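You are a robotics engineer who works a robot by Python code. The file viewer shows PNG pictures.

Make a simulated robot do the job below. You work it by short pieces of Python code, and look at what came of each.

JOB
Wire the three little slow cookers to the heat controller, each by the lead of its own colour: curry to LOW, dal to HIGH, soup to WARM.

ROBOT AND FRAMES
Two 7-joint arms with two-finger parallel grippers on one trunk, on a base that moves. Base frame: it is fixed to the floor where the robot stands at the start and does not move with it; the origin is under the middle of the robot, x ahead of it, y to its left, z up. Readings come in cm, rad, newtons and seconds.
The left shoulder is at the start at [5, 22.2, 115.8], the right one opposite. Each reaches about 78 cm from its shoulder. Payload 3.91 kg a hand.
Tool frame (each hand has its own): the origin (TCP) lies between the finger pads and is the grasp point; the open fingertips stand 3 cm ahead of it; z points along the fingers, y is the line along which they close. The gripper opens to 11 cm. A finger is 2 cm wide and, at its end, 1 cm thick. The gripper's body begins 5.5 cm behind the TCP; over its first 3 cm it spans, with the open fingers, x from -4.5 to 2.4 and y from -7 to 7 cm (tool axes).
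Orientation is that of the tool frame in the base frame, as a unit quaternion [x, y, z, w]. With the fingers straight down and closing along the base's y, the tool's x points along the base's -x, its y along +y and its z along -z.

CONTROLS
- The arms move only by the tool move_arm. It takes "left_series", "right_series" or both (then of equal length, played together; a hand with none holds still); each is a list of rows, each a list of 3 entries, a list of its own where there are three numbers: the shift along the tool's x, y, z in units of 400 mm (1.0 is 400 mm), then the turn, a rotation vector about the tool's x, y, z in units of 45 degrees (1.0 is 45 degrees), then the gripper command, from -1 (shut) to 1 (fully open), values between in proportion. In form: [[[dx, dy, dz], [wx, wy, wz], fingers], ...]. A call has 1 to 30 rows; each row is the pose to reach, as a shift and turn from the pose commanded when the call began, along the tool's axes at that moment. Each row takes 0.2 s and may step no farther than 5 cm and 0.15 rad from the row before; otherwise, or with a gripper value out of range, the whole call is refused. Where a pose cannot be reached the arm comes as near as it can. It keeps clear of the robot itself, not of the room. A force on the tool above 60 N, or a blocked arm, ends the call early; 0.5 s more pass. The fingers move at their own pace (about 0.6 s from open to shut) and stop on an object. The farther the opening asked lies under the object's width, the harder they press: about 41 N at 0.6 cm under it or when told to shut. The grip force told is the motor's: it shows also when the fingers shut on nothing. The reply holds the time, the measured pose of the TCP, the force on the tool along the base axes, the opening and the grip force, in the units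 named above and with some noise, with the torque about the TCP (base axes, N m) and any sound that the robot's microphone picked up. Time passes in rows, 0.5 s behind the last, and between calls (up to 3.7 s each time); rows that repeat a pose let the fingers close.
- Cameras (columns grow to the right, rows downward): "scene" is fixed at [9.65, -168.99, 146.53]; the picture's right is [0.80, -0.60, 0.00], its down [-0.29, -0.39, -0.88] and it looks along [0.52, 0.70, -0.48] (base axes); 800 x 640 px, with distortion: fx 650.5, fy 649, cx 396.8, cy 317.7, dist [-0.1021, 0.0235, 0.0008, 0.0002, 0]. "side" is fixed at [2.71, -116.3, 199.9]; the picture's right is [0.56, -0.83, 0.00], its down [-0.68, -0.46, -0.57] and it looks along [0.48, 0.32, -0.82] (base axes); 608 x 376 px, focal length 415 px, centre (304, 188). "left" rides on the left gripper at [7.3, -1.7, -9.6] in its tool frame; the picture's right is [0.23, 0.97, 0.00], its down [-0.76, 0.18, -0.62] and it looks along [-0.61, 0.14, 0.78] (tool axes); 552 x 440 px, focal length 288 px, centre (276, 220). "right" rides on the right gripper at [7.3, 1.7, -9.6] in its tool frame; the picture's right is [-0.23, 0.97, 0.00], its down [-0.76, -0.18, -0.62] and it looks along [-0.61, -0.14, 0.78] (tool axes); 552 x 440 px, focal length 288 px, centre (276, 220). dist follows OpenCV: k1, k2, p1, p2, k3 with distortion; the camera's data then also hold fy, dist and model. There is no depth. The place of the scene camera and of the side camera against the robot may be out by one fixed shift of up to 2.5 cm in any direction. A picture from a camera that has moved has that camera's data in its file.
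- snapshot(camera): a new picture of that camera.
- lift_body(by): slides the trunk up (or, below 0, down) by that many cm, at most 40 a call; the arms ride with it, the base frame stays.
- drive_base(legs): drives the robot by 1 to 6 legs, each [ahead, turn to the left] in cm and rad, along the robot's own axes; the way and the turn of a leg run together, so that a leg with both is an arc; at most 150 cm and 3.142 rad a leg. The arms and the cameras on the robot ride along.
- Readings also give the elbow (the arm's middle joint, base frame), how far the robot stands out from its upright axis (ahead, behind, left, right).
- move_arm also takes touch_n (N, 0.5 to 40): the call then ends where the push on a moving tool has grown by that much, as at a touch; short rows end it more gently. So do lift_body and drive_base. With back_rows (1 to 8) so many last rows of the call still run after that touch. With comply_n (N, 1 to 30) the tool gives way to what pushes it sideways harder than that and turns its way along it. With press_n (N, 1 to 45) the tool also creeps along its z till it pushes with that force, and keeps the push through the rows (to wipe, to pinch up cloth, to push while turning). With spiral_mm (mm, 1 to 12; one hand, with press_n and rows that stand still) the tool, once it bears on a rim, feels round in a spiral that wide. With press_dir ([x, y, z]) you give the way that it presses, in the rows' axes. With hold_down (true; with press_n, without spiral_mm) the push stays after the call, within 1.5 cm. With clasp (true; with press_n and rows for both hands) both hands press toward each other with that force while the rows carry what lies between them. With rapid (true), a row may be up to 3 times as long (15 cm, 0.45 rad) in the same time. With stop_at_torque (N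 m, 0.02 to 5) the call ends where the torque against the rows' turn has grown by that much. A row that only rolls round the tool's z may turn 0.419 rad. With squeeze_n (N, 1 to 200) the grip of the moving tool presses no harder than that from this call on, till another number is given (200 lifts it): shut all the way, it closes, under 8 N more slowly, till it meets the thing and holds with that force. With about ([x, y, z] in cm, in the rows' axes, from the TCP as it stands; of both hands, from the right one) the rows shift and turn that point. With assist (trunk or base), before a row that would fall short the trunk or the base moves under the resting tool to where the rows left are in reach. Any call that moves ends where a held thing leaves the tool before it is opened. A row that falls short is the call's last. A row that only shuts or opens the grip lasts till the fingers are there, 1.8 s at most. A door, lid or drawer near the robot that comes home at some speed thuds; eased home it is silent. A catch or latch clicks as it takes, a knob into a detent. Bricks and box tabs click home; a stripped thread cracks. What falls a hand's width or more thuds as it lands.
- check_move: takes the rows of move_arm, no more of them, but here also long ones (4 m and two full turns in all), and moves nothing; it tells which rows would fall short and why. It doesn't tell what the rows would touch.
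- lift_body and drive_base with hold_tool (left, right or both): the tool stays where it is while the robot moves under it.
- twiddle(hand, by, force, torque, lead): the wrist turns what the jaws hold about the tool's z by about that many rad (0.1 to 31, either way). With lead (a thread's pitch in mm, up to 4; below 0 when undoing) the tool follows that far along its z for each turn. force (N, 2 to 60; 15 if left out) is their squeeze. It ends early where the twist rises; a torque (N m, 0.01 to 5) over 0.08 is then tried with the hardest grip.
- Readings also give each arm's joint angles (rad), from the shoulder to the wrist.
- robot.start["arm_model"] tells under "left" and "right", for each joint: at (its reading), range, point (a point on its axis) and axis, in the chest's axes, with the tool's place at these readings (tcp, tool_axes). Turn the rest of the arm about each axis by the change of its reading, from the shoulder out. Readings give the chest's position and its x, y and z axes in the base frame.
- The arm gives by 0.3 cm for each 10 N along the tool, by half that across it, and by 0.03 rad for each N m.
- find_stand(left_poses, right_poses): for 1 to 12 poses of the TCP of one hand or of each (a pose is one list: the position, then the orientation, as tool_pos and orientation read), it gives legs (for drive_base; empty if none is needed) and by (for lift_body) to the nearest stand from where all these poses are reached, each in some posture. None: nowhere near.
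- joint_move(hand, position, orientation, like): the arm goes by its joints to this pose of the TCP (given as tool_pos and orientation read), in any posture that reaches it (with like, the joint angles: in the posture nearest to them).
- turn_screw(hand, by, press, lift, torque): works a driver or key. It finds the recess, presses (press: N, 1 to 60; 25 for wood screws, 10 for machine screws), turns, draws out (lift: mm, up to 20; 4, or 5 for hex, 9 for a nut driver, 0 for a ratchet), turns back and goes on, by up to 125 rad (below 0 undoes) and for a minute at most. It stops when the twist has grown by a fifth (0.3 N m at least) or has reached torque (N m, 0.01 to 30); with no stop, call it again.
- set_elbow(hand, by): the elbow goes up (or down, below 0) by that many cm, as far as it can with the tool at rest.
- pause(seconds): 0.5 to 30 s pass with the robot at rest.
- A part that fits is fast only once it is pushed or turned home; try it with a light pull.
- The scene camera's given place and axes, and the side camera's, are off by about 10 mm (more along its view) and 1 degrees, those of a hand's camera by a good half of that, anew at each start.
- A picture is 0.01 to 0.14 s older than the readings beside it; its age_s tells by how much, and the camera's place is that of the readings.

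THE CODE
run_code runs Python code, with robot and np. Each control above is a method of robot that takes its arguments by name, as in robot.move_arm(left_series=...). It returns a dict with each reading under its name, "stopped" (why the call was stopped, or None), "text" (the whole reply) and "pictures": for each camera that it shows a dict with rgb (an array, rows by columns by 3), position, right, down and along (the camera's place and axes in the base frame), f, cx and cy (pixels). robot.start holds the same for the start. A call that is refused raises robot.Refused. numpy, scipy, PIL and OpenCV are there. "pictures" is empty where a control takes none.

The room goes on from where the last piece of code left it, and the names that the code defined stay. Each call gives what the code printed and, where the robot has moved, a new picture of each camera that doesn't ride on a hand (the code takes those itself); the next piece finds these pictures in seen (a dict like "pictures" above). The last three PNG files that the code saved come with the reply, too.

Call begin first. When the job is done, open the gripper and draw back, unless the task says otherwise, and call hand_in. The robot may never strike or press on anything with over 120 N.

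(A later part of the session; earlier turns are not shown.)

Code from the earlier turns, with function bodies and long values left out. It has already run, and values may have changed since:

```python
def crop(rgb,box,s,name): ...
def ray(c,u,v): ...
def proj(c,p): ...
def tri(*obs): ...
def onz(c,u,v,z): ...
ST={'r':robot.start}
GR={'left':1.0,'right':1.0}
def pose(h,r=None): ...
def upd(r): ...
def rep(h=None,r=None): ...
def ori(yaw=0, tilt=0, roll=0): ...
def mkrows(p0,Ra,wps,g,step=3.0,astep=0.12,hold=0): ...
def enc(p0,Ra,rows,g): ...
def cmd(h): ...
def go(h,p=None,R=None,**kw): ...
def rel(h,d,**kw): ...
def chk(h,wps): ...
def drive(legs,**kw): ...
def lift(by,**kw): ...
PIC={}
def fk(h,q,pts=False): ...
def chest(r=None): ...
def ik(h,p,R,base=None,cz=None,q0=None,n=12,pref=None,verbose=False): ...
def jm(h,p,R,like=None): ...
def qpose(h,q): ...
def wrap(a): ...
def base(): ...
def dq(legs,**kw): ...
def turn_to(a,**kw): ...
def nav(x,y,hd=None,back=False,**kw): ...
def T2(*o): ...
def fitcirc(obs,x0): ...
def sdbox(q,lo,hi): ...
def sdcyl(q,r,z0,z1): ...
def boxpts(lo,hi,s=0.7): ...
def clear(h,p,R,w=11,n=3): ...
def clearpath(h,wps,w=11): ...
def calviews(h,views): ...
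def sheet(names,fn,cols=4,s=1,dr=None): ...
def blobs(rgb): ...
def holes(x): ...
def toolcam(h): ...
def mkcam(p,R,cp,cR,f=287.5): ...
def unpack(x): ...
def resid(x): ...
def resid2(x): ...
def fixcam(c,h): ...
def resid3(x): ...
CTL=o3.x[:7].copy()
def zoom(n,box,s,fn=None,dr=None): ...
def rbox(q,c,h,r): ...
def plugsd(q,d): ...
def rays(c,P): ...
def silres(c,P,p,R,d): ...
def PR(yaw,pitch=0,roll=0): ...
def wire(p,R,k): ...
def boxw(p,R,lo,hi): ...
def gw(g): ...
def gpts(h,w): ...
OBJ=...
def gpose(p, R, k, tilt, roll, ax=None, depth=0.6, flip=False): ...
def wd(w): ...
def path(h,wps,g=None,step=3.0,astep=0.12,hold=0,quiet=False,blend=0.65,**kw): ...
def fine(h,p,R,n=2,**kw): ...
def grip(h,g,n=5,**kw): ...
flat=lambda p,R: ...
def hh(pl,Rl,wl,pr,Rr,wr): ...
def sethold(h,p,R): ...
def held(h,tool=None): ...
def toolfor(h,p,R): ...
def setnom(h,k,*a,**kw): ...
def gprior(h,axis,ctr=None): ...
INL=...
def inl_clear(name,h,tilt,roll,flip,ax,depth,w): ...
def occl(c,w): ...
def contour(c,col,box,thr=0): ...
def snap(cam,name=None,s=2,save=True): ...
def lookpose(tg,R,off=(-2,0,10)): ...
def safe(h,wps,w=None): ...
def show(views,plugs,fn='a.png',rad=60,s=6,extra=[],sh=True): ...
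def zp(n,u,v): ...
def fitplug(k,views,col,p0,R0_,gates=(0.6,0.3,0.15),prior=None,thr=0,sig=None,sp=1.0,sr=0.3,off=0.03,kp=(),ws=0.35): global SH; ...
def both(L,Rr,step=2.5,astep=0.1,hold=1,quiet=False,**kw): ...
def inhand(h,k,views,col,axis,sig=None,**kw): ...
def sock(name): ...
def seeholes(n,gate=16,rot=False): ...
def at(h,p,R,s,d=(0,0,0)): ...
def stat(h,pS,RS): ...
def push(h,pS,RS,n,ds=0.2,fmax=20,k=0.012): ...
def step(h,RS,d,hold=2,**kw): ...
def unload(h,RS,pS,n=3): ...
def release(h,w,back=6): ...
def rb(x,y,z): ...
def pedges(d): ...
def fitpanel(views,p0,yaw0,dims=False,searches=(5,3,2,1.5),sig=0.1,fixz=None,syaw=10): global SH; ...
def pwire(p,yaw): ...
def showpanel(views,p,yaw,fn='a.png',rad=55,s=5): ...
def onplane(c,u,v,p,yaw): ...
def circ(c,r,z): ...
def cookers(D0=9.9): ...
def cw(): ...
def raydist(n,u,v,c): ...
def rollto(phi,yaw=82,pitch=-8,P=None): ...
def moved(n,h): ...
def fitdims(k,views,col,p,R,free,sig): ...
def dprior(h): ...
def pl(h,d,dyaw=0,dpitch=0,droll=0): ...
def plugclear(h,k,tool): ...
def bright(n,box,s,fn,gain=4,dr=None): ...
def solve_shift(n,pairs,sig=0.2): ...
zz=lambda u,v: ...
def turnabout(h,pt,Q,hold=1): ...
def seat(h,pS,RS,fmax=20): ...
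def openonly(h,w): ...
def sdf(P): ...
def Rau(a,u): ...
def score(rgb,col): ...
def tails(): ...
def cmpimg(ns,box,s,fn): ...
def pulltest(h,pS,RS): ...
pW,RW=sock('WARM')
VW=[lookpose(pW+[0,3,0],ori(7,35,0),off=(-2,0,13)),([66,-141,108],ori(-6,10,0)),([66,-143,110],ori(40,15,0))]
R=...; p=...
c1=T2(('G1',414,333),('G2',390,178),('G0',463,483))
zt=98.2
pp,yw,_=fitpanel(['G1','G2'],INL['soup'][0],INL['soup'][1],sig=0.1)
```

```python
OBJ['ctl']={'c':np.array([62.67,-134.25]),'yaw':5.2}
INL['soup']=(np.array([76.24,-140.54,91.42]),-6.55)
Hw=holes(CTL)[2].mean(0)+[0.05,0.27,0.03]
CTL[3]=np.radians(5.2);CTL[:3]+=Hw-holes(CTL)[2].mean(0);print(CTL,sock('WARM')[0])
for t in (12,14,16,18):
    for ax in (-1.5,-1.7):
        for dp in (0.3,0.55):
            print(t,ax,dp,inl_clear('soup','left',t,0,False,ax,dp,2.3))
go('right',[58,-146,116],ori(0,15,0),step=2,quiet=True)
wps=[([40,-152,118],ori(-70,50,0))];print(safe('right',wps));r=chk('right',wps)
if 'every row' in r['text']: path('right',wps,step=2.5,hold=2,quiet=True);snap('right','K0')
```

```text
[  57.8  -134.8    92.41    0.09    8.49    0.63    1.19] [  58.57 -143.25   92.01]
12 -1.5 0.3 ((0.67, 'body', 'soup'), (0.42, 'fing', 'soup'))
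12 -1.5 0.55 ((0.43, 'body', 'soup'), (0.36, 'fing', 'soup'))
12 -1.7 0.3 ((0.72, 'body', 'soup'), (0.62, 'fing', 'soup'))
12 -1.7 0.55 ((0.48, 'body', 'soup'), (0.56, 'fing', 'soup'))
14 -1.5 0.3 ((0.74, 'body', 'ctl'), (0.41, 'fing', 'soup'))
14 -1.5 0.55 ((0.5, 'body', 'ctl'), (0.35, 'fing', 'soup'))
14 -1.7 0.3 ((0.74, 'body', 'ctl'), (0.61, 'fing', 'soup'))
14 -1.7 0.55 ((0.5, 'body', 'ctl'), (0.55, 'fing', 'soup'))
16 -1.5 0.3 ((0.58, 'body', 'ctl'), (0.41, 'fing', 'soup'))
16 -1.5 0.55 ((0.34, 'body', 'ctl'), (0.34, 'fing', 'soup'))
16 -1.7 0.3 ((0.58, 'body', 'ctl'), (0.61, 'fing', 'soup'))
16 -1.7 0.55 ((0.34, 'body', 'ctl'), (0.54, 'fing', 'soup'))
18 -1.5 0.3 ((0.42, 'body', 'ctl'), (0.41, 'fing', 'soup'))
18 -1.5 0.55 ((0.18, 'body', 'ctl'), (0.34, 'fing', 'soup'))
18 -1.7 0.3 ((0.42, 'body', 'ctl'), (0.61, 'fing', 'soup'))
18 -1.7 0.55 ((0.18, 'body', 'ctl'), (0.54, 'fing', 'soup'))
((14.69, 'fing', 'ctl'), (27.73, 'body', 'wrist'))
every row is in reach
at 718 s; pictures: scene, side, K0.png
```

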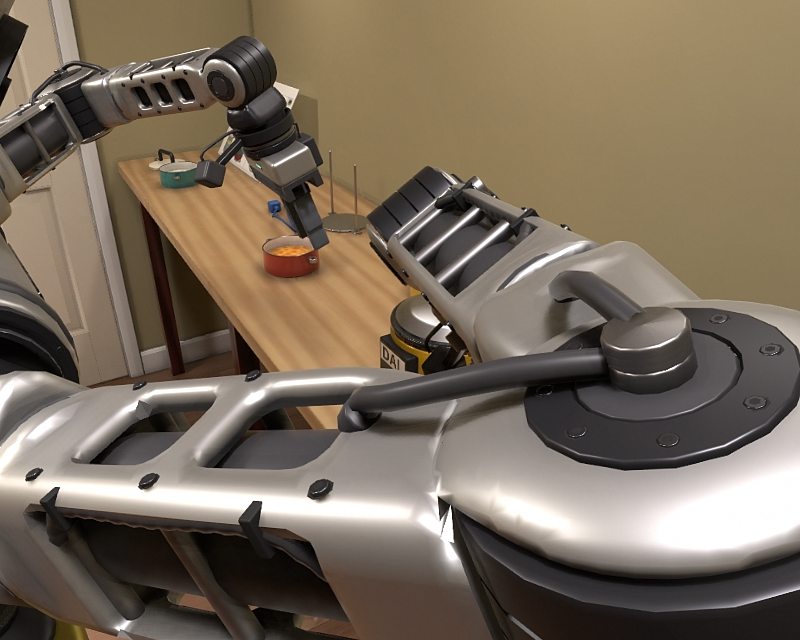

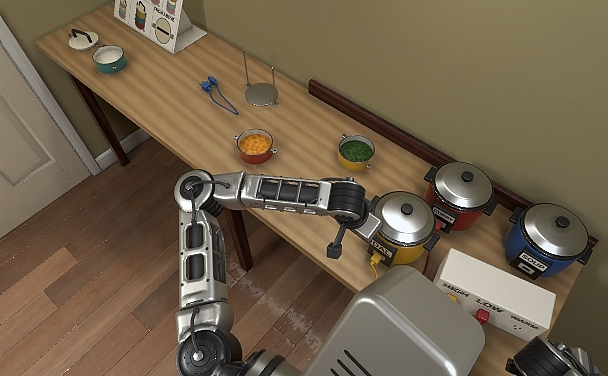

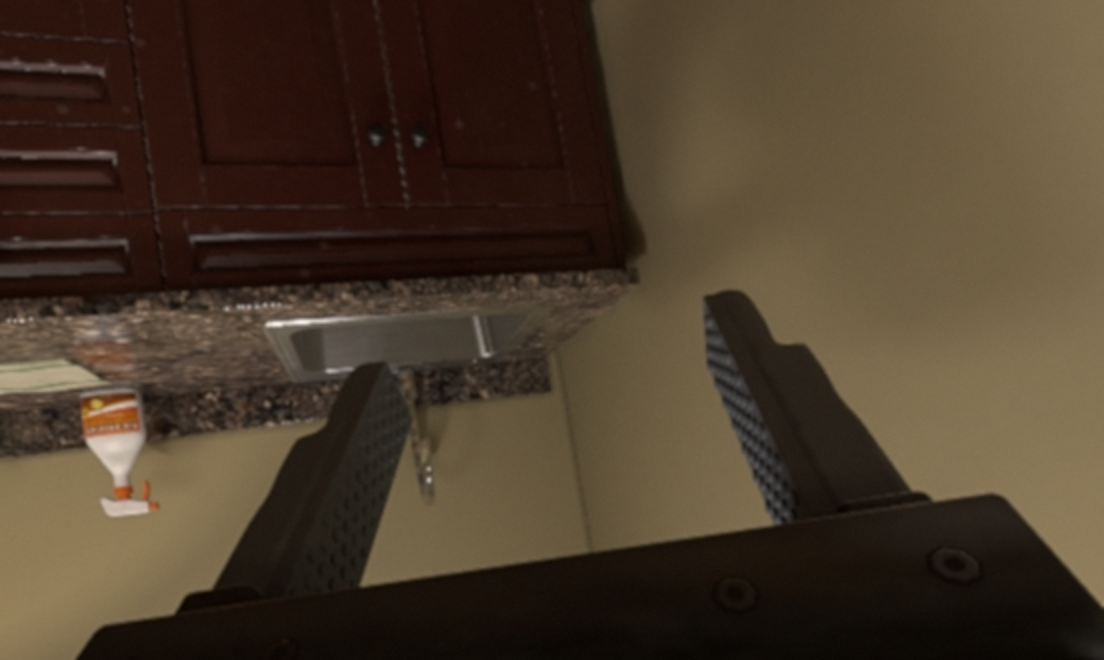

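```python
print([onz(PIC['K0'],u/2,v/2,91).round(0) for u,v in ((632,280),(300,305),(5,322))])
print(tri((PIC['K0'],125/2,510/2),(PIC['Y8'],5/2,365/2)), onz(PIC['Y8'],87/2,210/2,91), onz(PIC['G1'],70/2,225/2,0))
L=(rb(40,22,118),ori(np.degrees(base()[2]),0,0));Rr=(rb(40,-22,118),ori(np.degrees(base()[2]),0,0))
print(safe('left',[L]),safe('right',[Rr]));a=chk('left',[L]);b=chk('right',[Rr])
if 'every row' in a['text'] and 'every row' in b['text']:
    GR['left']=wd(8);both(L,Rr)
```

```text
[array([  74., -227.,   91.]), array([  23., -223.,   91.]), array([  -9., -219.,   91.])]
(array([  21.06, -175.77,  117.54]), array([0.36, 0.36])) [ -20.28 -197.6    91.  ] [  82.66 -247.24    0.  ]
((18.72, 'fing', 'dal'), (29.15, 'body', 'wrist')) ((20.61, 'fing', 'ctl'), (25.12, 'body', 'body'))
every row is in reach
every row is in reach
left p [ 42.46 -92.91 118.24] x [-1.   -0.02 -0.  ] z [-0.  0. -1.] F [-0.4, -0.3, 0.4] T [-0.02, -0.01, -0.07] w 8.01 g 0.1
right p [  43.58 -136.74  118.07] x [-1.   -0.03 -0.  ] z [-0.  0. -1.] F [-0.2, 0.8, -0.2] T [0.01, 0.0, 0.0] w 7.96 g 0.0
  t 721.7 stopped None base [3.13, -115.88, 0.028] chest [3.36, -115.96, 124.3]
   ["left joints allow a turn about the tool's z of: [4.014, -1.92]", "right joints allow a turn about the tool's z of: [2.094, -4.014]"]
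at 722 s; pictures: scene, side
```

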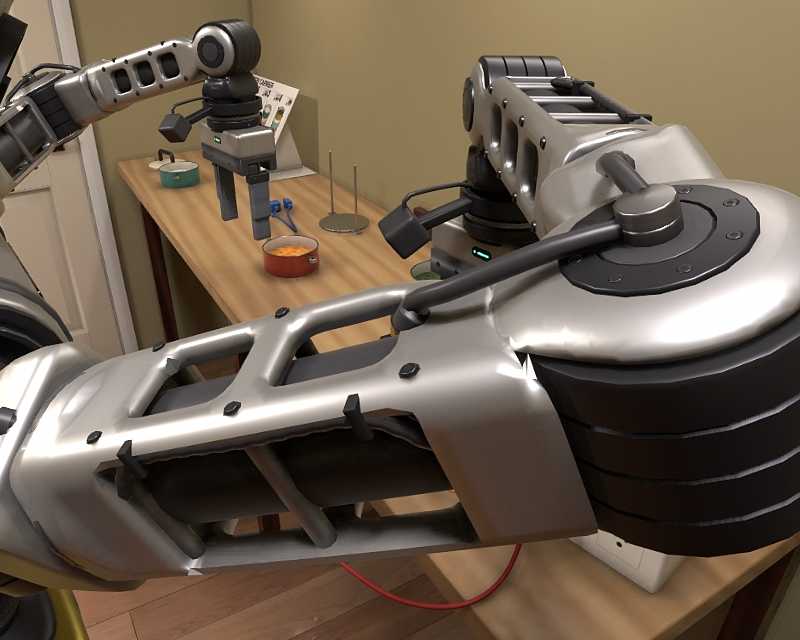

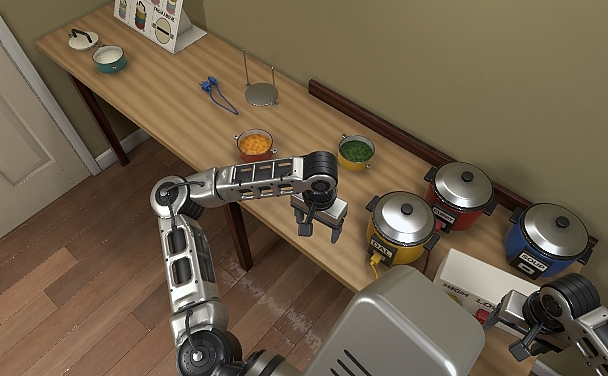

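```python
g=gpose(np.array([85,-12.5,88.4]),PR(90,0,90),'m',-30,-90,ax=-0.35,depth=0.4)
qL=ST['r']['left_joint angles']
for bb in ((24,-18,0),(24,-18,0.3),(22,-10,0.2),(24,-28,0.3),(26,-20,-0.1)):
    for cz in (124,118):
        print(bb,cz);ik('left',*g,base=bb,cz=cz,q0=qL,verbose=True)
```

```text
(24, -18, 0) 124
   0.0149 [ 1.24 -0.04 -1.1   0.16  1.59 -1.26  1.6 ] elbow [ 57.37   1.39 115.24]
(24, -18, 0) 118
   0.0032 [ 1.27  0.14 -1.16  0.56  1.6  -1.33  1.86] elbow [ 57.61   6.65 109.9 ]
(24, -18, 0.3) 124
   none
(24, -18, 0.3) 118
   none
(22, -10, 0.2) 124
   none
(22, -10, 0.2) 118
   none
(24, -28, 0.3) 124
   none
(24, -28, 0.3) 118
   none
(26, -20, -0.1) 124
   0.0019 [ 1.07  0.42 -1.11  0.89  1.56 -1.24  1.94] elbow [ 58.95   9.68 111.29]
(26, -20, -0.1) 118
   0.0025 [ 1.19  0.5  -1.19  1.02  1.65 -1.28  2.06] elbow [ 59.64  11.68 108.55]
at 722 s; pictures: none, as the robot has not moved
```

```python
dq([[-4,0]]);nav(3,-11,-0.2);dq([[24,0]]);rep();print(ST['r']['left_elbow'])
snap('left','B_')
```

```text
base [  1.73 -10.82  -0.21]
left p [ 68.46  -2.54 118.16] x [-0.98  0.2  -0.  ] z [ 0.  0. -1.] F [-0.3, 0.3, -0.6] T [0.01, 0.03, -0.01] w 8.01 g 0.2
right p [ 59.26 -45.49 117.92] x [-0.98  0.2  -0.  ] z [ 0.  0. -1.] F [-1.1, -0.6, 0.5] T [0.01, 0.02, 0.0] w 7.96 g 0.0
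  t 739.5 stopped None base [25.07, -15.74, -0.208] chest [25.02, -15.85, 124.33]
[57.42, 22.99, 129.23]
at 739 s; pictures: scene, side, B_.png
```

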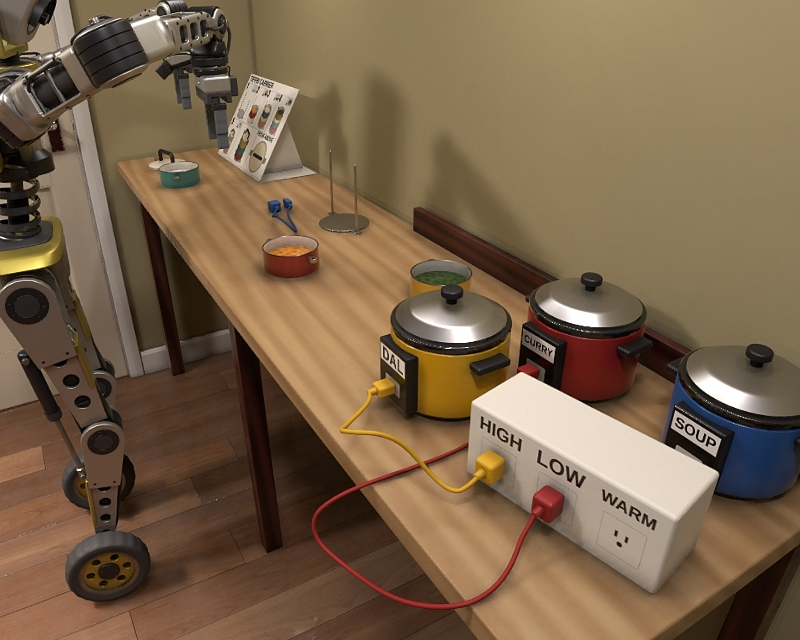

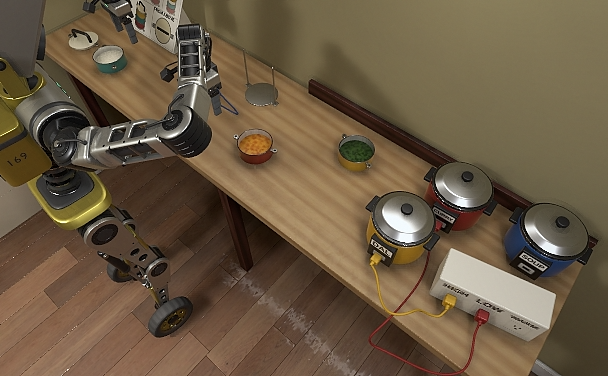

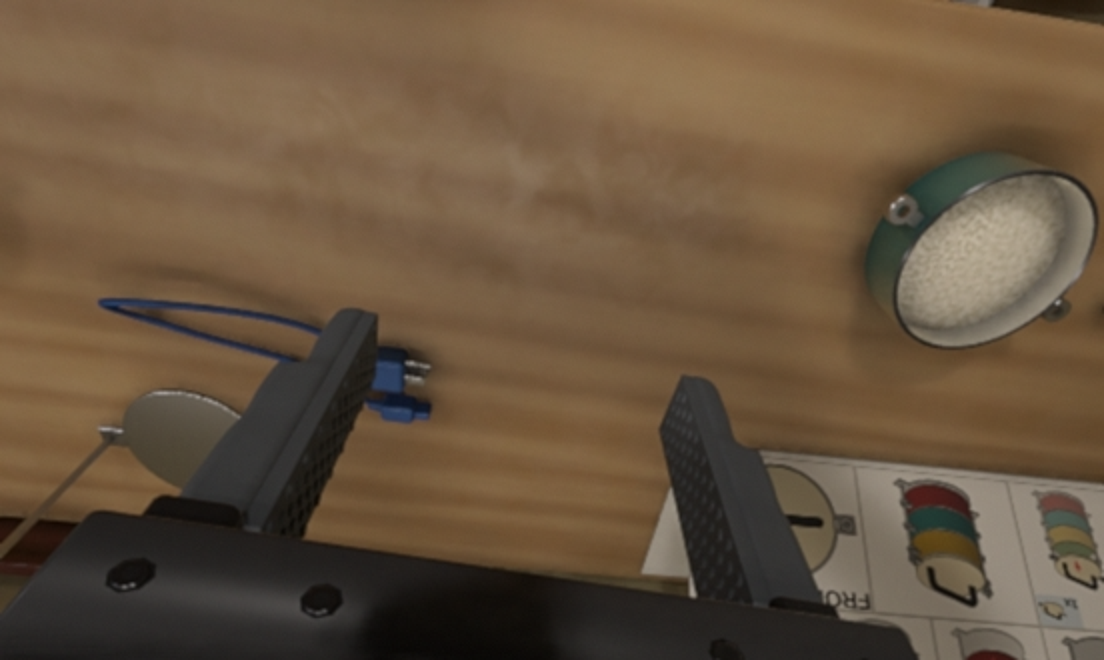

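```python
tg=np.array([86.8,-14,88.4])
V=[lookpose(tg,ori(0,5,0),off=(-2,0,12)),lookpose(tg,ori(55,10,0),off=(-2,0,12)),lookpose(tg,ori(85,-28,-6),off=(-1,0,10))]
print(safe('left',V,8));r=chk('left',V)
if 'every row' in r['text']:
    for i,(p,R) in enumerate(V):
        go('left',p,R,hold=2,step=2.5,quiet=True);snap('left','B%d'%i);print(ST['r']['left_elbow'],ST['r']['left_joint angles'])
```

```text
((7.02, 'fing', 'table'), (20.48, 'cam', 'fing'))
every row is in reach
[64.32, 8.24, 121.85] [1.494, 0.389, -1.609, 1.143, 1.461, -1.433, 0.965]
[63.93, 2.25, 121.53] [1.484, 0.185, -1.621, 0.92, 1.377, -1.525, 1.925]
[61.62, 14.99, 116.65] [1.244, 0.618, -1.312, 1.1, 1.691, -1.173, 2.03]
at 746 s; pictures: scene, side, B0.png, B1.png, B2.png
```

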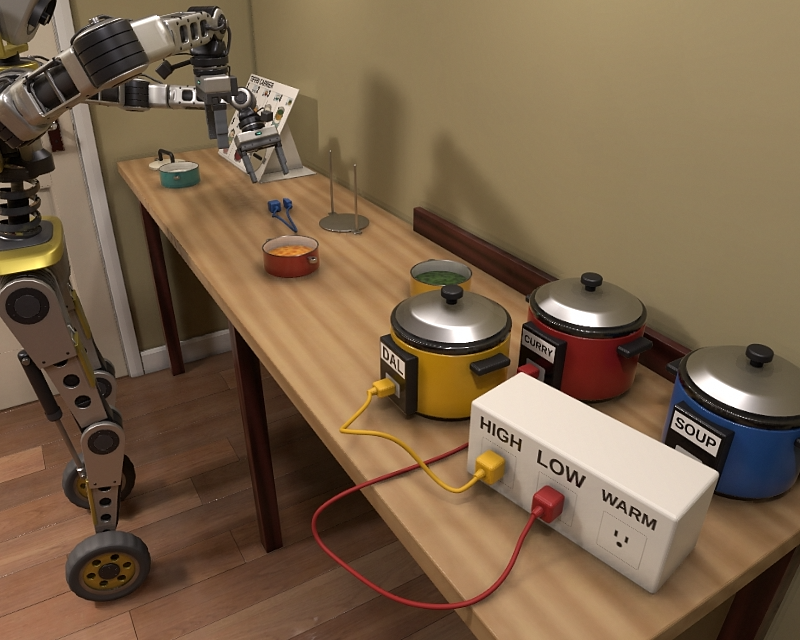

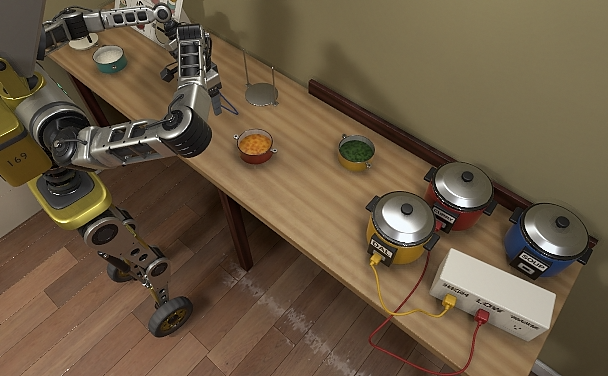

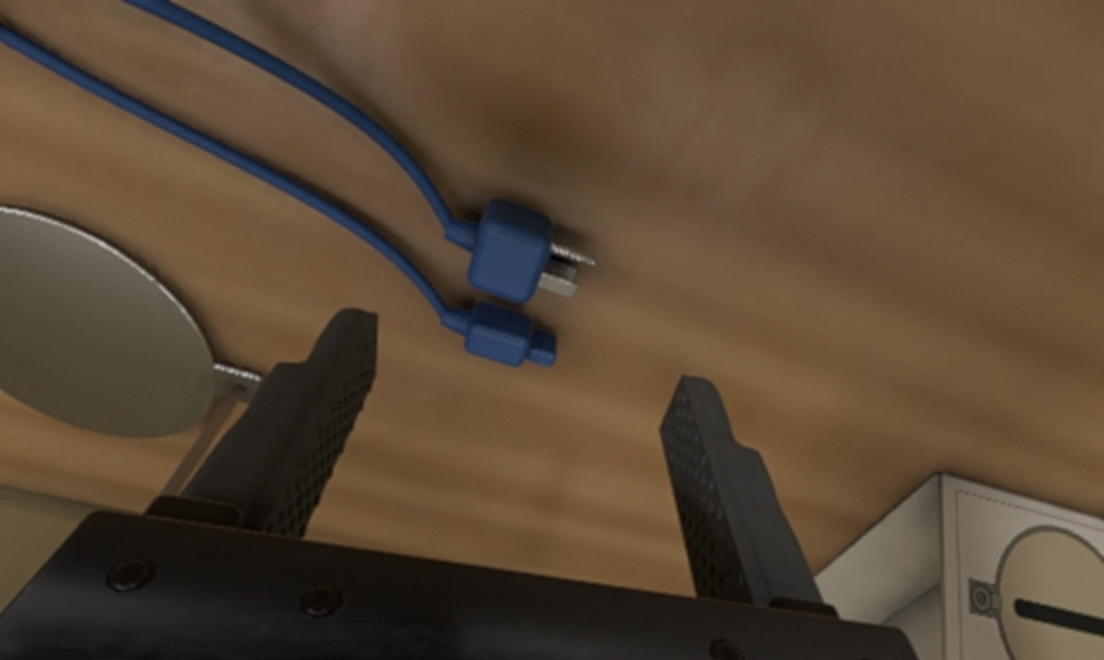

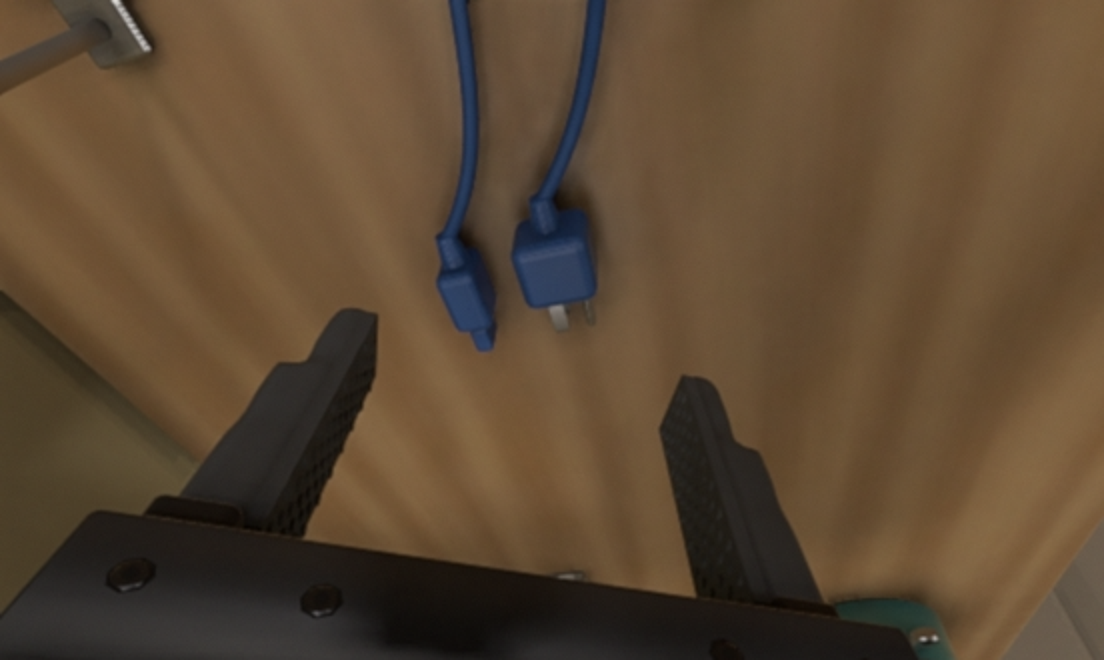

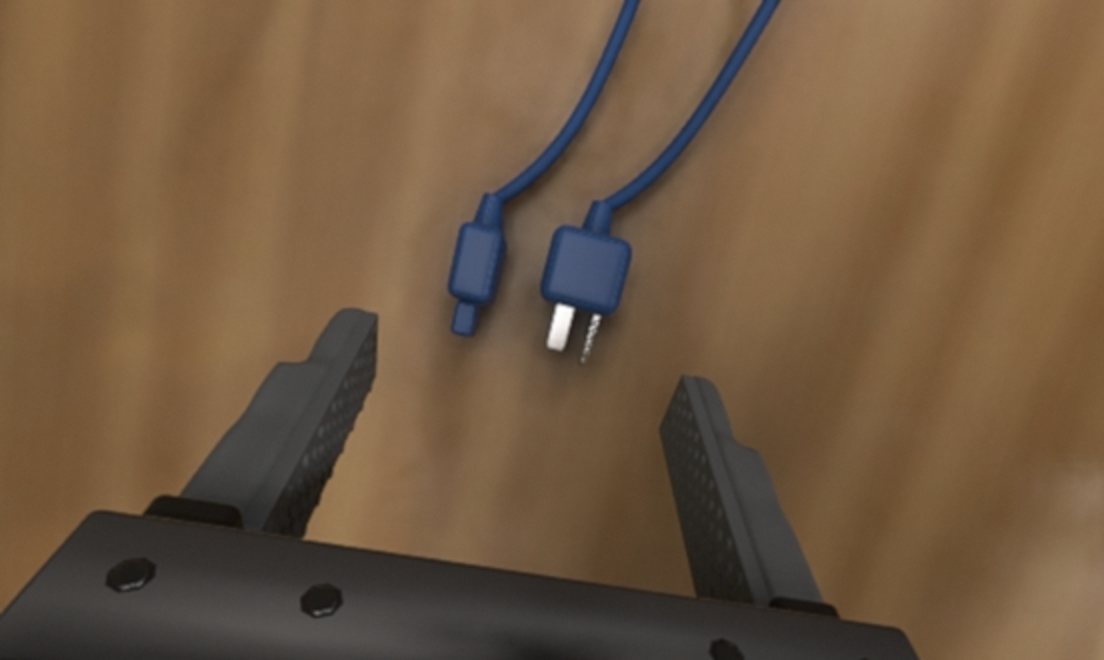

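```python
for n,uv in (('B2',(588,270)),('B2',(525,260)),('B2',(650,270)),('B0',(520,215)),('B0',(570,215)),('B0',(500,270))):
    print(n,uv,PIC[n]['rgb'][uv[1]//2,uv[0]//2],score(PIC[n]['rgb'],'blue')[uv[1]//2,uv[0]//2].round(2))
tm=T2(('B0',450,229),('B1',541,201),('B2',602,203));gm=T2(('B0',595,262),('B1',591,323),('B2',584,362));ts=T2(('B0',445,317),('B1',447,237),('B2',491,196));ns=T2(('B0',556,348),('B1',486,346),('B2',463,334))
print(tm,gm,ts,ns)
vs=['B0','B1','B2']
ys=np.degrees(np.arctan2(*(ns[0]-ts[0])[1::-1]));print(ys)
Rm=PR(ys,0,90);pm=tm[0]+Rm.apply([3.85,0,0]);Rs=PR(ys,0,85);ps=ts[0]+Rs.apply([3.8,0,0])
pm,Rm=fitplug('m',vs,'blue',pm,Rm,gates=(0.6,0.3,0.15),prior=flat)
ps,Rs=fitplug('s',vs,'blue',ps,Rs,gates=(0.6,0.3,0.15))
show(vs,[(pm,Rm,'m'),(ps,Rs,'s')],rad=55,s=5)
```

```text
B2 (588, 270) [ 71  85 114] 0.17
B2 (525, 260) [107  91  78] -0.2
B2 (650, 270) [110  89  66] -0.29
B0 (520, 215) [22 25 33] 0.12
B0 (570, 215) [89 71 55] -0.27
B0 (500, 270) [50 66 98] 0.26
(array([ 84.55, -17.69,  88.38]), array([0.03, 0.03, 0.05])) (array([ 84.61, -11.85,  88.37]), array([0.05, 0.06, 0.06])) (array([ 88.68, -17.56,  88.11]), array([0.04, 0.09, 0.06])) (array([ 89.36, -12.4 ,  88.25]), array([0.19, 0.2 , 0.02]))
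82.55977248530579
m p [ 85.18 -13.94  88.39] ypr [80.1  0.7 88. ] n [151, 153, 156] mean/rms 0.031 0.045 shifts [ 0.03  0.    0.02 -0.01 -0.05 -0.03 -0.02  0.04  0.01] kp []
s p [ 89.11 -13.86  88.35] ypr [80.6  3.  91.2] n [136, 126, 157] mean/rms 0.038 0.047 shifts [-0.05  0.02  0.01 -0.   -0.12 -0.02  0.05  0.1   0.02] kp []
at 746 s; pictures: a.png
```

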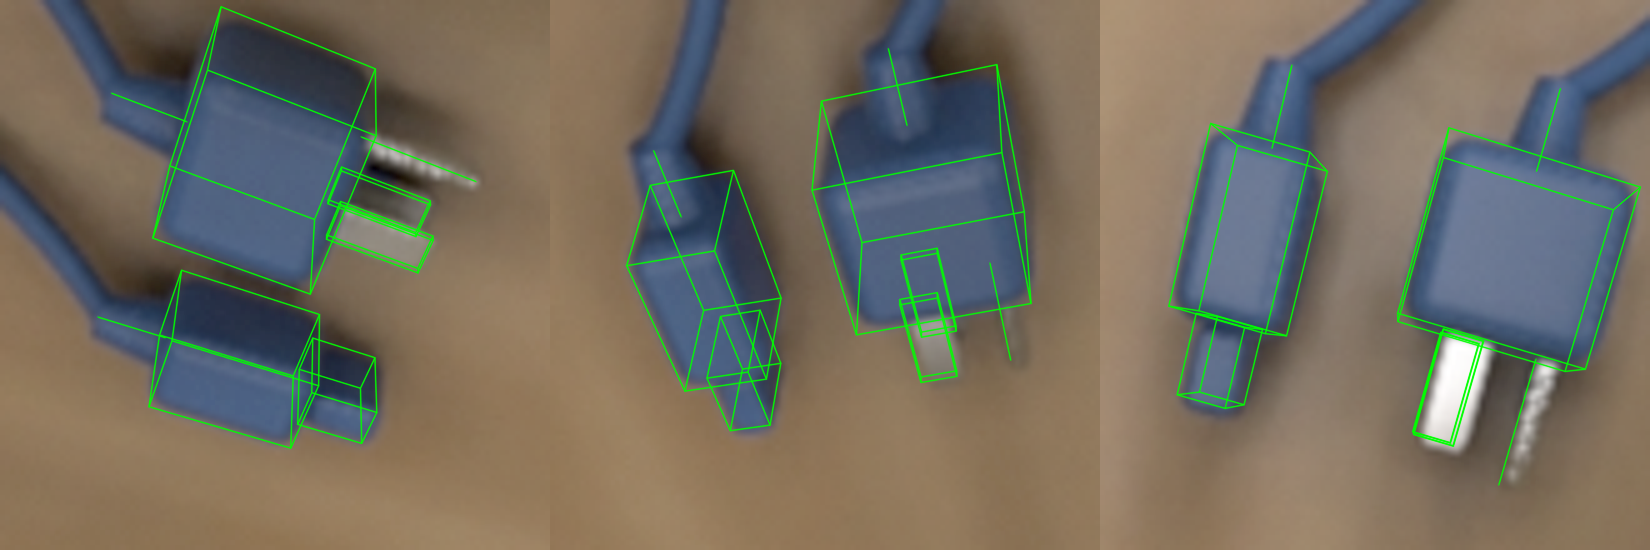

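```python
pm_=np.array([85.15,-13.92,88.38]);Rm_=PR(81,0,90)
gp,gR=gpose(pm_,Rm_,'m',-30,-90,ax=-0.35,depth=0.4);pre=gp-gR.apply([0,0,3.2])
wps=[(gp-gR.apply([0,0,7]),gR),(pre,gR)];print(safe('left',wps,3.7));r=chk('left',wps+[(gp,gR)])
if 'every row' in r['text']:
    path('left',wps,g=wd(3.7),step=1.5,hold=2,quiet=True);fine('left',pre,gR,n=1);rep('left');print(pre,ST['r']['left_elbow'])
    snap('left','B3',save=False)
    pm2,Rm2=fitplug('m',['B3']+vs,'blue',pm_,Rm_,gates=(0.4,0.25,0.15),prior=flat,sig=[0.02,.12,.12,.12])
    show(['B3'],[(pm2,Rm2,'m')],rad=90,s=5)
```

```text
((3.3, 'fing', 'table'), (34.94, 'cam', 'fing'))
every row is in reach
left p [ 85.43 -11.29  93.43] x [-0.13 -0.86  0.5 ] z [-0.07 -0.49 -0.87] F [0.9, -0.1, -0.1] T [0.0, 0.0, -0.02] w 3.67 g 0.1
  t 748.7 stopped None base [24.89, -15.89, -0.212] chest [25.06, -15.86, 124.12]
   ["left joints allow a turn about the tool's z of: [4.712, -1.222]"]
[ 85.55 -11.4   93.4 ] [61.95, 11.8, 115.16]
m p [ 85.05 -13.93  88.45] ypr [80.5  0.5 88.6] n [193, 149, 154, 156] mean/rms 0.029 0.042 shifts [-0.01  0.    0.    0.12 -0.    0.03  0.09 -0.08 -0.05  0.1   0.04 -0.  ] kp []
at 749 s; pictures: scene, side, a.png
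```

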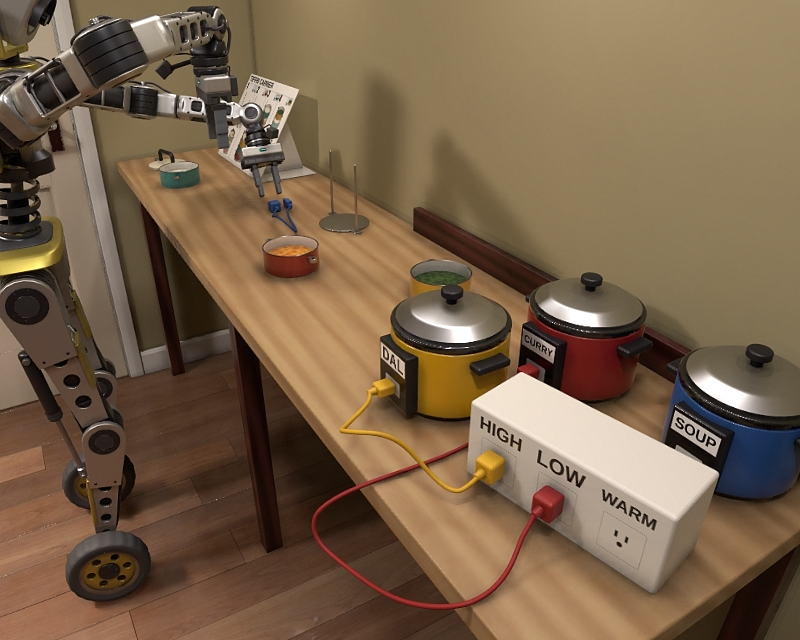

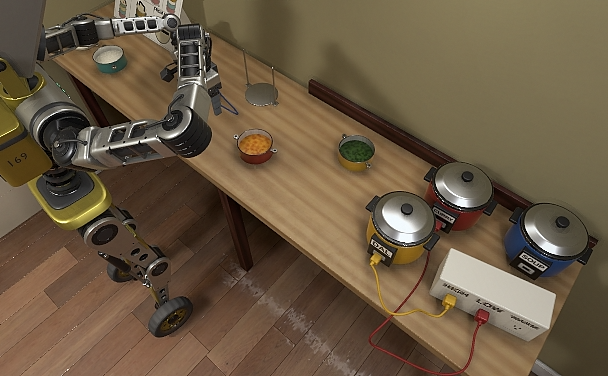

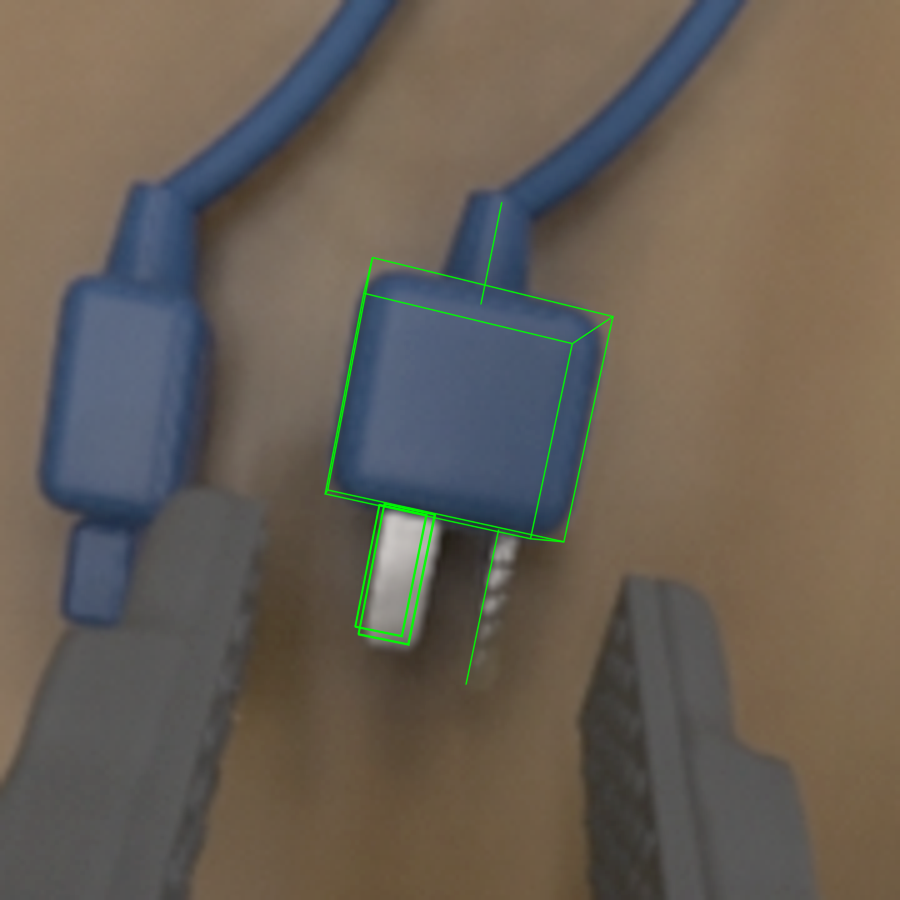

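```python
gp,gR=gpose(np.array([85.08,-13.92,88.4]),PR(81.3,0,90),'m',-30,-90,ax=-0.35,depth=0.4)
go('left',gp,gR,step=0.5,touch_n=4,hold=2)
if ST['ok']:
    grip('left',-1,n=6)
    snap('left','B4',save=False)
    setnom('left','m',-30,-90,ax=-0.35,depth=0.4)
    p,R=inhand('left','m',['B4'],'blue',[0,0,1],sp=0.3,sr=0.1)
    show(['B4'],[(p,R,'m')],rad=90,s=4,sh=False)
    if 2.75<ST['r']['left_width']<3.0:
        p,R=cmd('left');wps=[(p+[0,0,5],R),toolfor('left',[81,-10,104],PR(75,-10,80))]
        print(safe('left',wps));r=chk('left',wps)
        if 'every row' in r['text']: path('left',wps,step=1.2,astep=0.06,hold=2)
```

```text
left p [ 85.23 -13.1   90.72] x [-0.13 -0.85  0.5 ] z [-0.08 -0.49 -0.86] F [-0.3, 0.2, -0.1] T [-0.01, -0.02, -0.01] w 3.67 g 0.1
  t 750.7 stopped None base [24.89, -15.89, -0.212] chest [25.05, -15.86, 124.12]
   ["left joints allow a turn about the tool's z of: [4.712, -1.222]"]
left p [ 85.23 -13.1   90.71] x [-0.13 -0.86  0.5 ] z [-0.07 -0.49 -0.87] F [0.1, 0.0, 0.6] T [0.0, -0.02, 0.0] w 2.86 g 41.4
  t 752.5 stopped None base [24.89, -15.89, -0.212] chest [25.06, -15.86, 124.12]
   ["left joints allow a turn about the tool's z of: [4.712, -1.222]"]
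m p [ 85.11 -14.09  88.58] ypr [81.2  2.2 90.2] n [170] mean/rms 0.039 0.028 shifts [ 0. -0.  0.] kp []
  vs held: d [-0.05  0.12  0.03] rot [ 0.3 -0.1 -2.2]
((3.1, 'fing', 'table'), (28.47, 'cam', 'body'))
every row is in reach
left p [ 80.91  -9.35 106.25] x [-0.32 -0.89  0.33] z [ 0.06 -0.37 -0.93] F [-1.0, -0.3, -0.4] T [0.04, -0.04, 0.01] w 2.86 g 41.1
  t 756.2 stopped None base [24.89, -15.89, -0.212] chest [25.07, -15.8, 124.23]
   ["left joints allow a turn about the tool's z of: [5.061, -0.873]"]
at 756 s; pictures: scene, side, a.png
```

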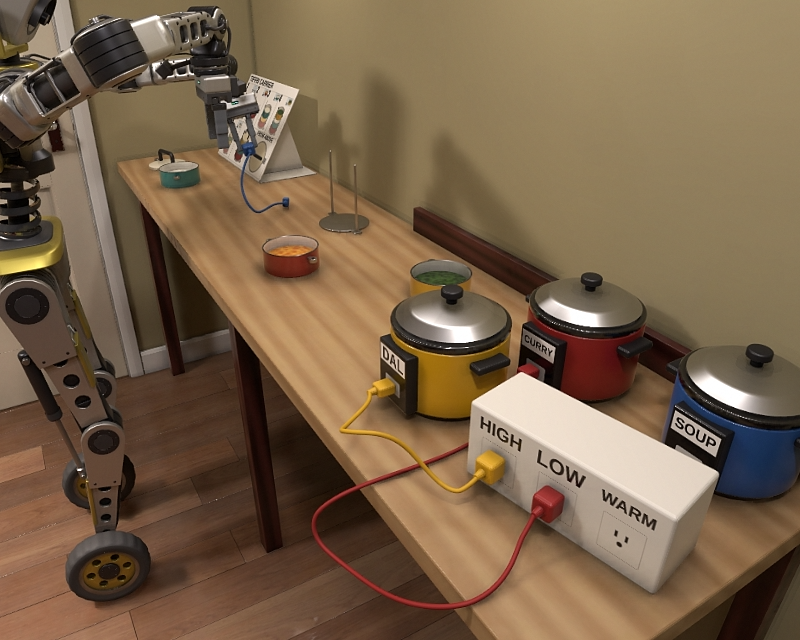

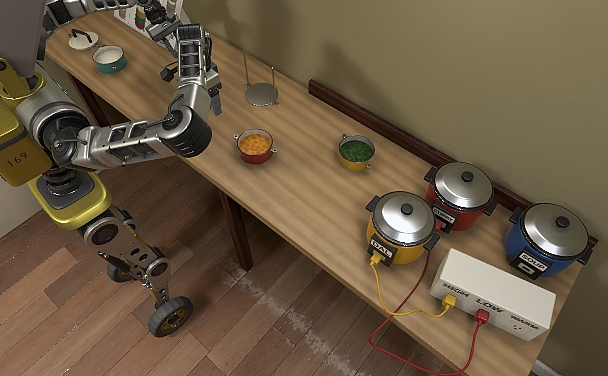

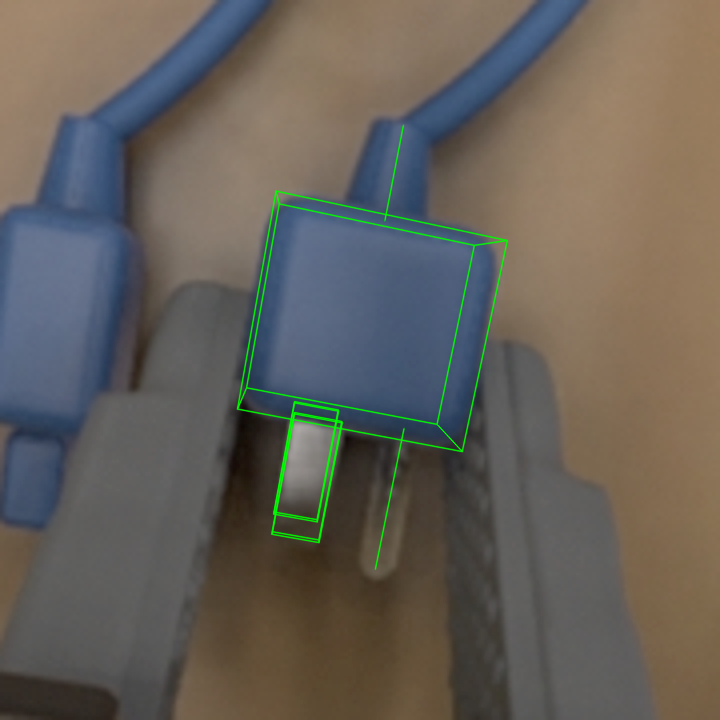

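```python
hd=np.degrees(base()[2]);P=rb(50,7,119);Rp=PR(hd+25.5,-20,40)
wps=[toolfor('left',[78,-13,114],PR(50,-18,60)),toolfor('left',P,Rp)];print(safe('left',wps));r=chk('left',wps)
if 'every row' in r['text']:
    path('left',wps,step=1.0,astep=0.05,hold=2,quiet=True)
    P,Rp=held('left');gB=gpose(P,Rp,'m',20,0,ax=-1.8,depth=0.9)
    wps=[(gB[0]-gB[1].apply([0,0,14]),gB[1]),(gB[0]-gB[1].apply([0,0,5]),gB[1])]
    print(safe('right',wps,8));r=chk('right',wps)
    if 'every row' in r['text']:
        path('right',wps,g=wd(4.0),step=2,hold=3);snap('right','H0');snap('left','H1',save=False)
        p,R=fitplug('m',['H0','H1'],'blue',*held('left'),prior=gprior('left',[0,0,1]),sig=[0.03,0.12],gates=(0.4,0.25,0.15))
        pn,Rn=held('left');print('vs held',Rn.inv().apply(p-pn),np.degrees((Rn.inv()*R).as_rotvec()))
        show(['H0','H1'],[(p,R,'m')],rad=70,s=5)
```

```text
((17.6, 'fing', 'table'), (22.21, 'fing', 'body'))
every row is in reach
((23.38, 'fing', 'rbowl'), (2.97, 'fing', 'fing'))
every row is in reach
right p [ 70.66 -24.91 122.68] x [-0.82  0.03 -0.57] z [ 0.42  0.71 -0.57] F [-0.3, -0.5, -0.1] T [-0.03, -0.01, -0.02] w 3.95 g 0.1
  t 767.0 stopped None base [24.89, -15.89, -0.212] chest [25.07, -15.79, 124.25]
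   ["right joints allow a turn about the tool's z of: [2.967, -3.665]"]
m p [ 75.21 -19.38 119.  ] ypr [ 13.  -19.8  39.7] n [49, 178] mean/rms -0.008 0.045 shifts [-0.    0.01  0.01  0.03 -0.17 -0.1 ] kp []
vs held [0.01 0.02 0.01] [ 0.   -0.18 -0.46]
at 767 s; pictures: scene, side, H0.png, a.png
```

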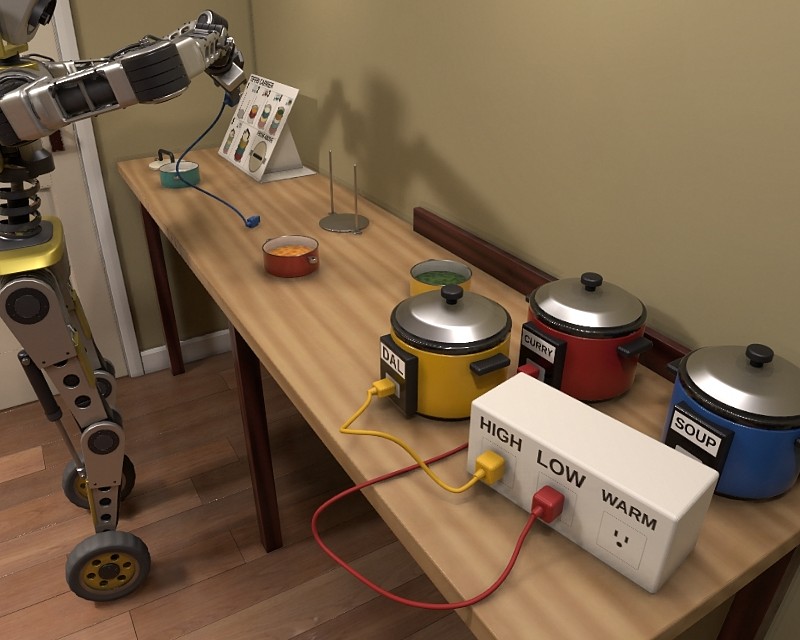

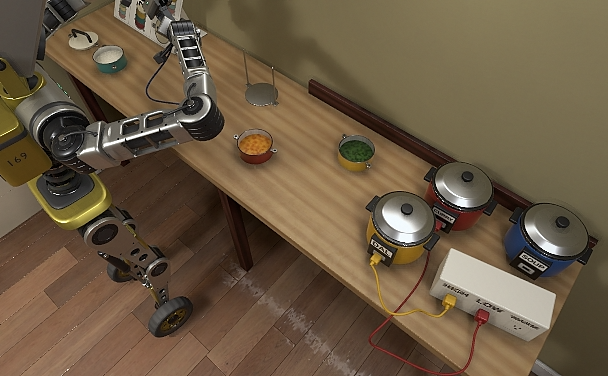

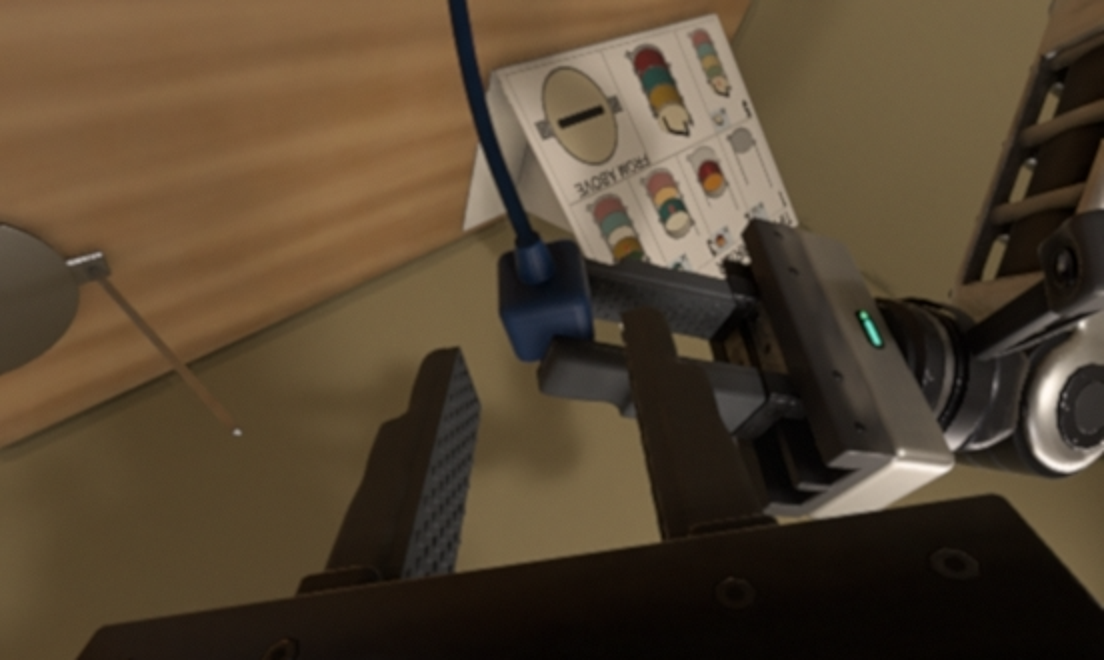

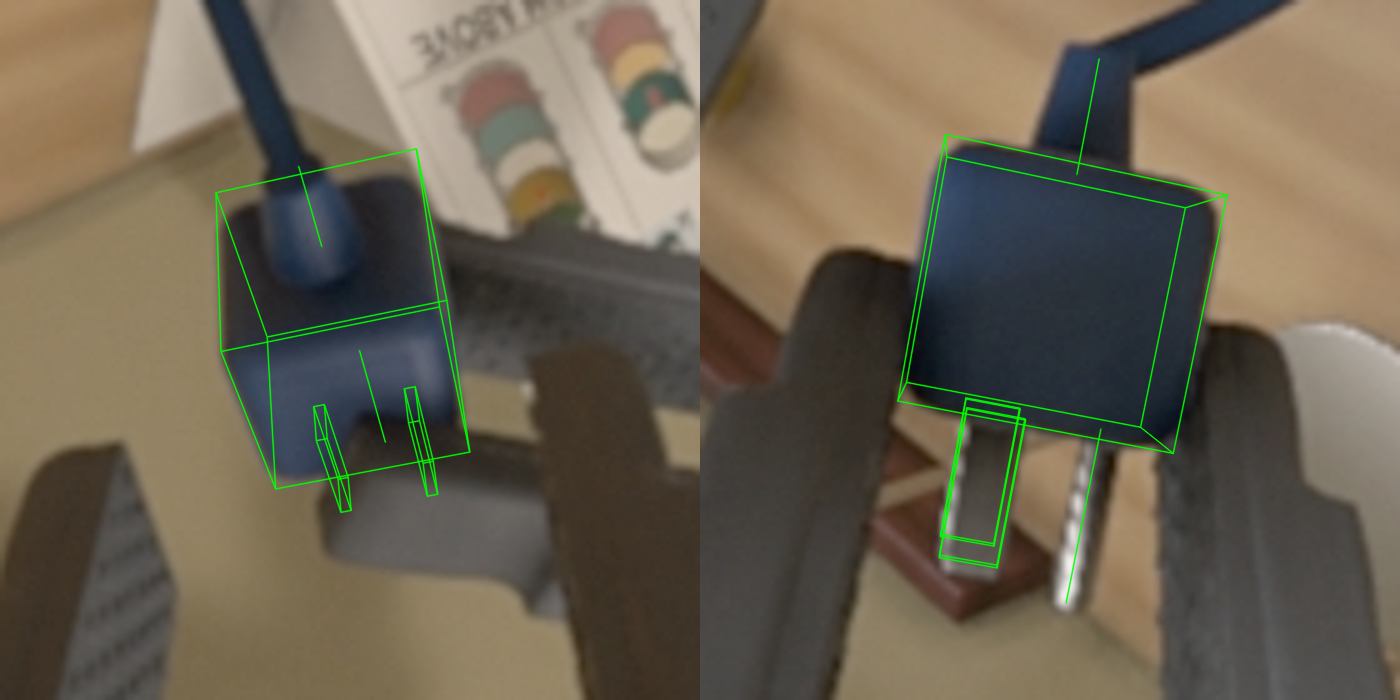

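```python
c=PIC['H0'];p=p+0.1*np.array(c['down'])
gB=gpose(p,R,'m',20,0,ax=-1.8,depth=0.9)
fine('right',gB[0]-gB[1].apply([0,0,4]),gB[1],n=1)
go('right',*gB,step=0.5,touch_n=4,hold=2);print(gB[0])
snap('right','H2',save=False);snap('left','H3',save=False)
p2,R2=fitplug('m',['H2','H3','H0'],'blue',p,R,prior=gprior('left',[0,0,1]),sig=[0.02,0.12,0.12],gates=(0.3,0.2,0.12),thr=-0.08)
setnom('right','m',20,0,ax=-1.8,depth=0.9);pn,Rn=held('right');print('vs nominal',Rn.inv().apply(p2-pn),np.degrees((Rn.inv()*R2).as_rotvec()))
show(['H2','H3'],[(p2,R2,'m')],rad=80,s=5)
```

```text
right p [ 72.68 -21.21 119.67] x [-0.82  0.04 -0.57] z [ 0.42  0.71 -0.56] F [-0.2, 0.0, -0.6] T [-0.03, -0.03, -0.01] w 3.95 g 0.0
  t 770.3 stopped None base [24.89, -15.89, -0.212] chest [25.01, -15.81, 124.14]
   ["right joints allow a turn about the tool's z of: [2.967, -3.665]"]
[ 72.73 -21.32 119.65]
m p [ 75.2  -19.35 119.03] ypr [ 11.9 -18.6  40.1] n [89, 68, 49] mean/rms 0.012 0.049 shifts [ 0.    0.    0.   -0.09 -0.01 -0.08  0.04 -0.07 -0.02] kp []
vs nominal [-0.04 -0.06 -0.04] [-0.02  0.36 -1.71]
at 770 s; pictures: scene, side, a.png
```

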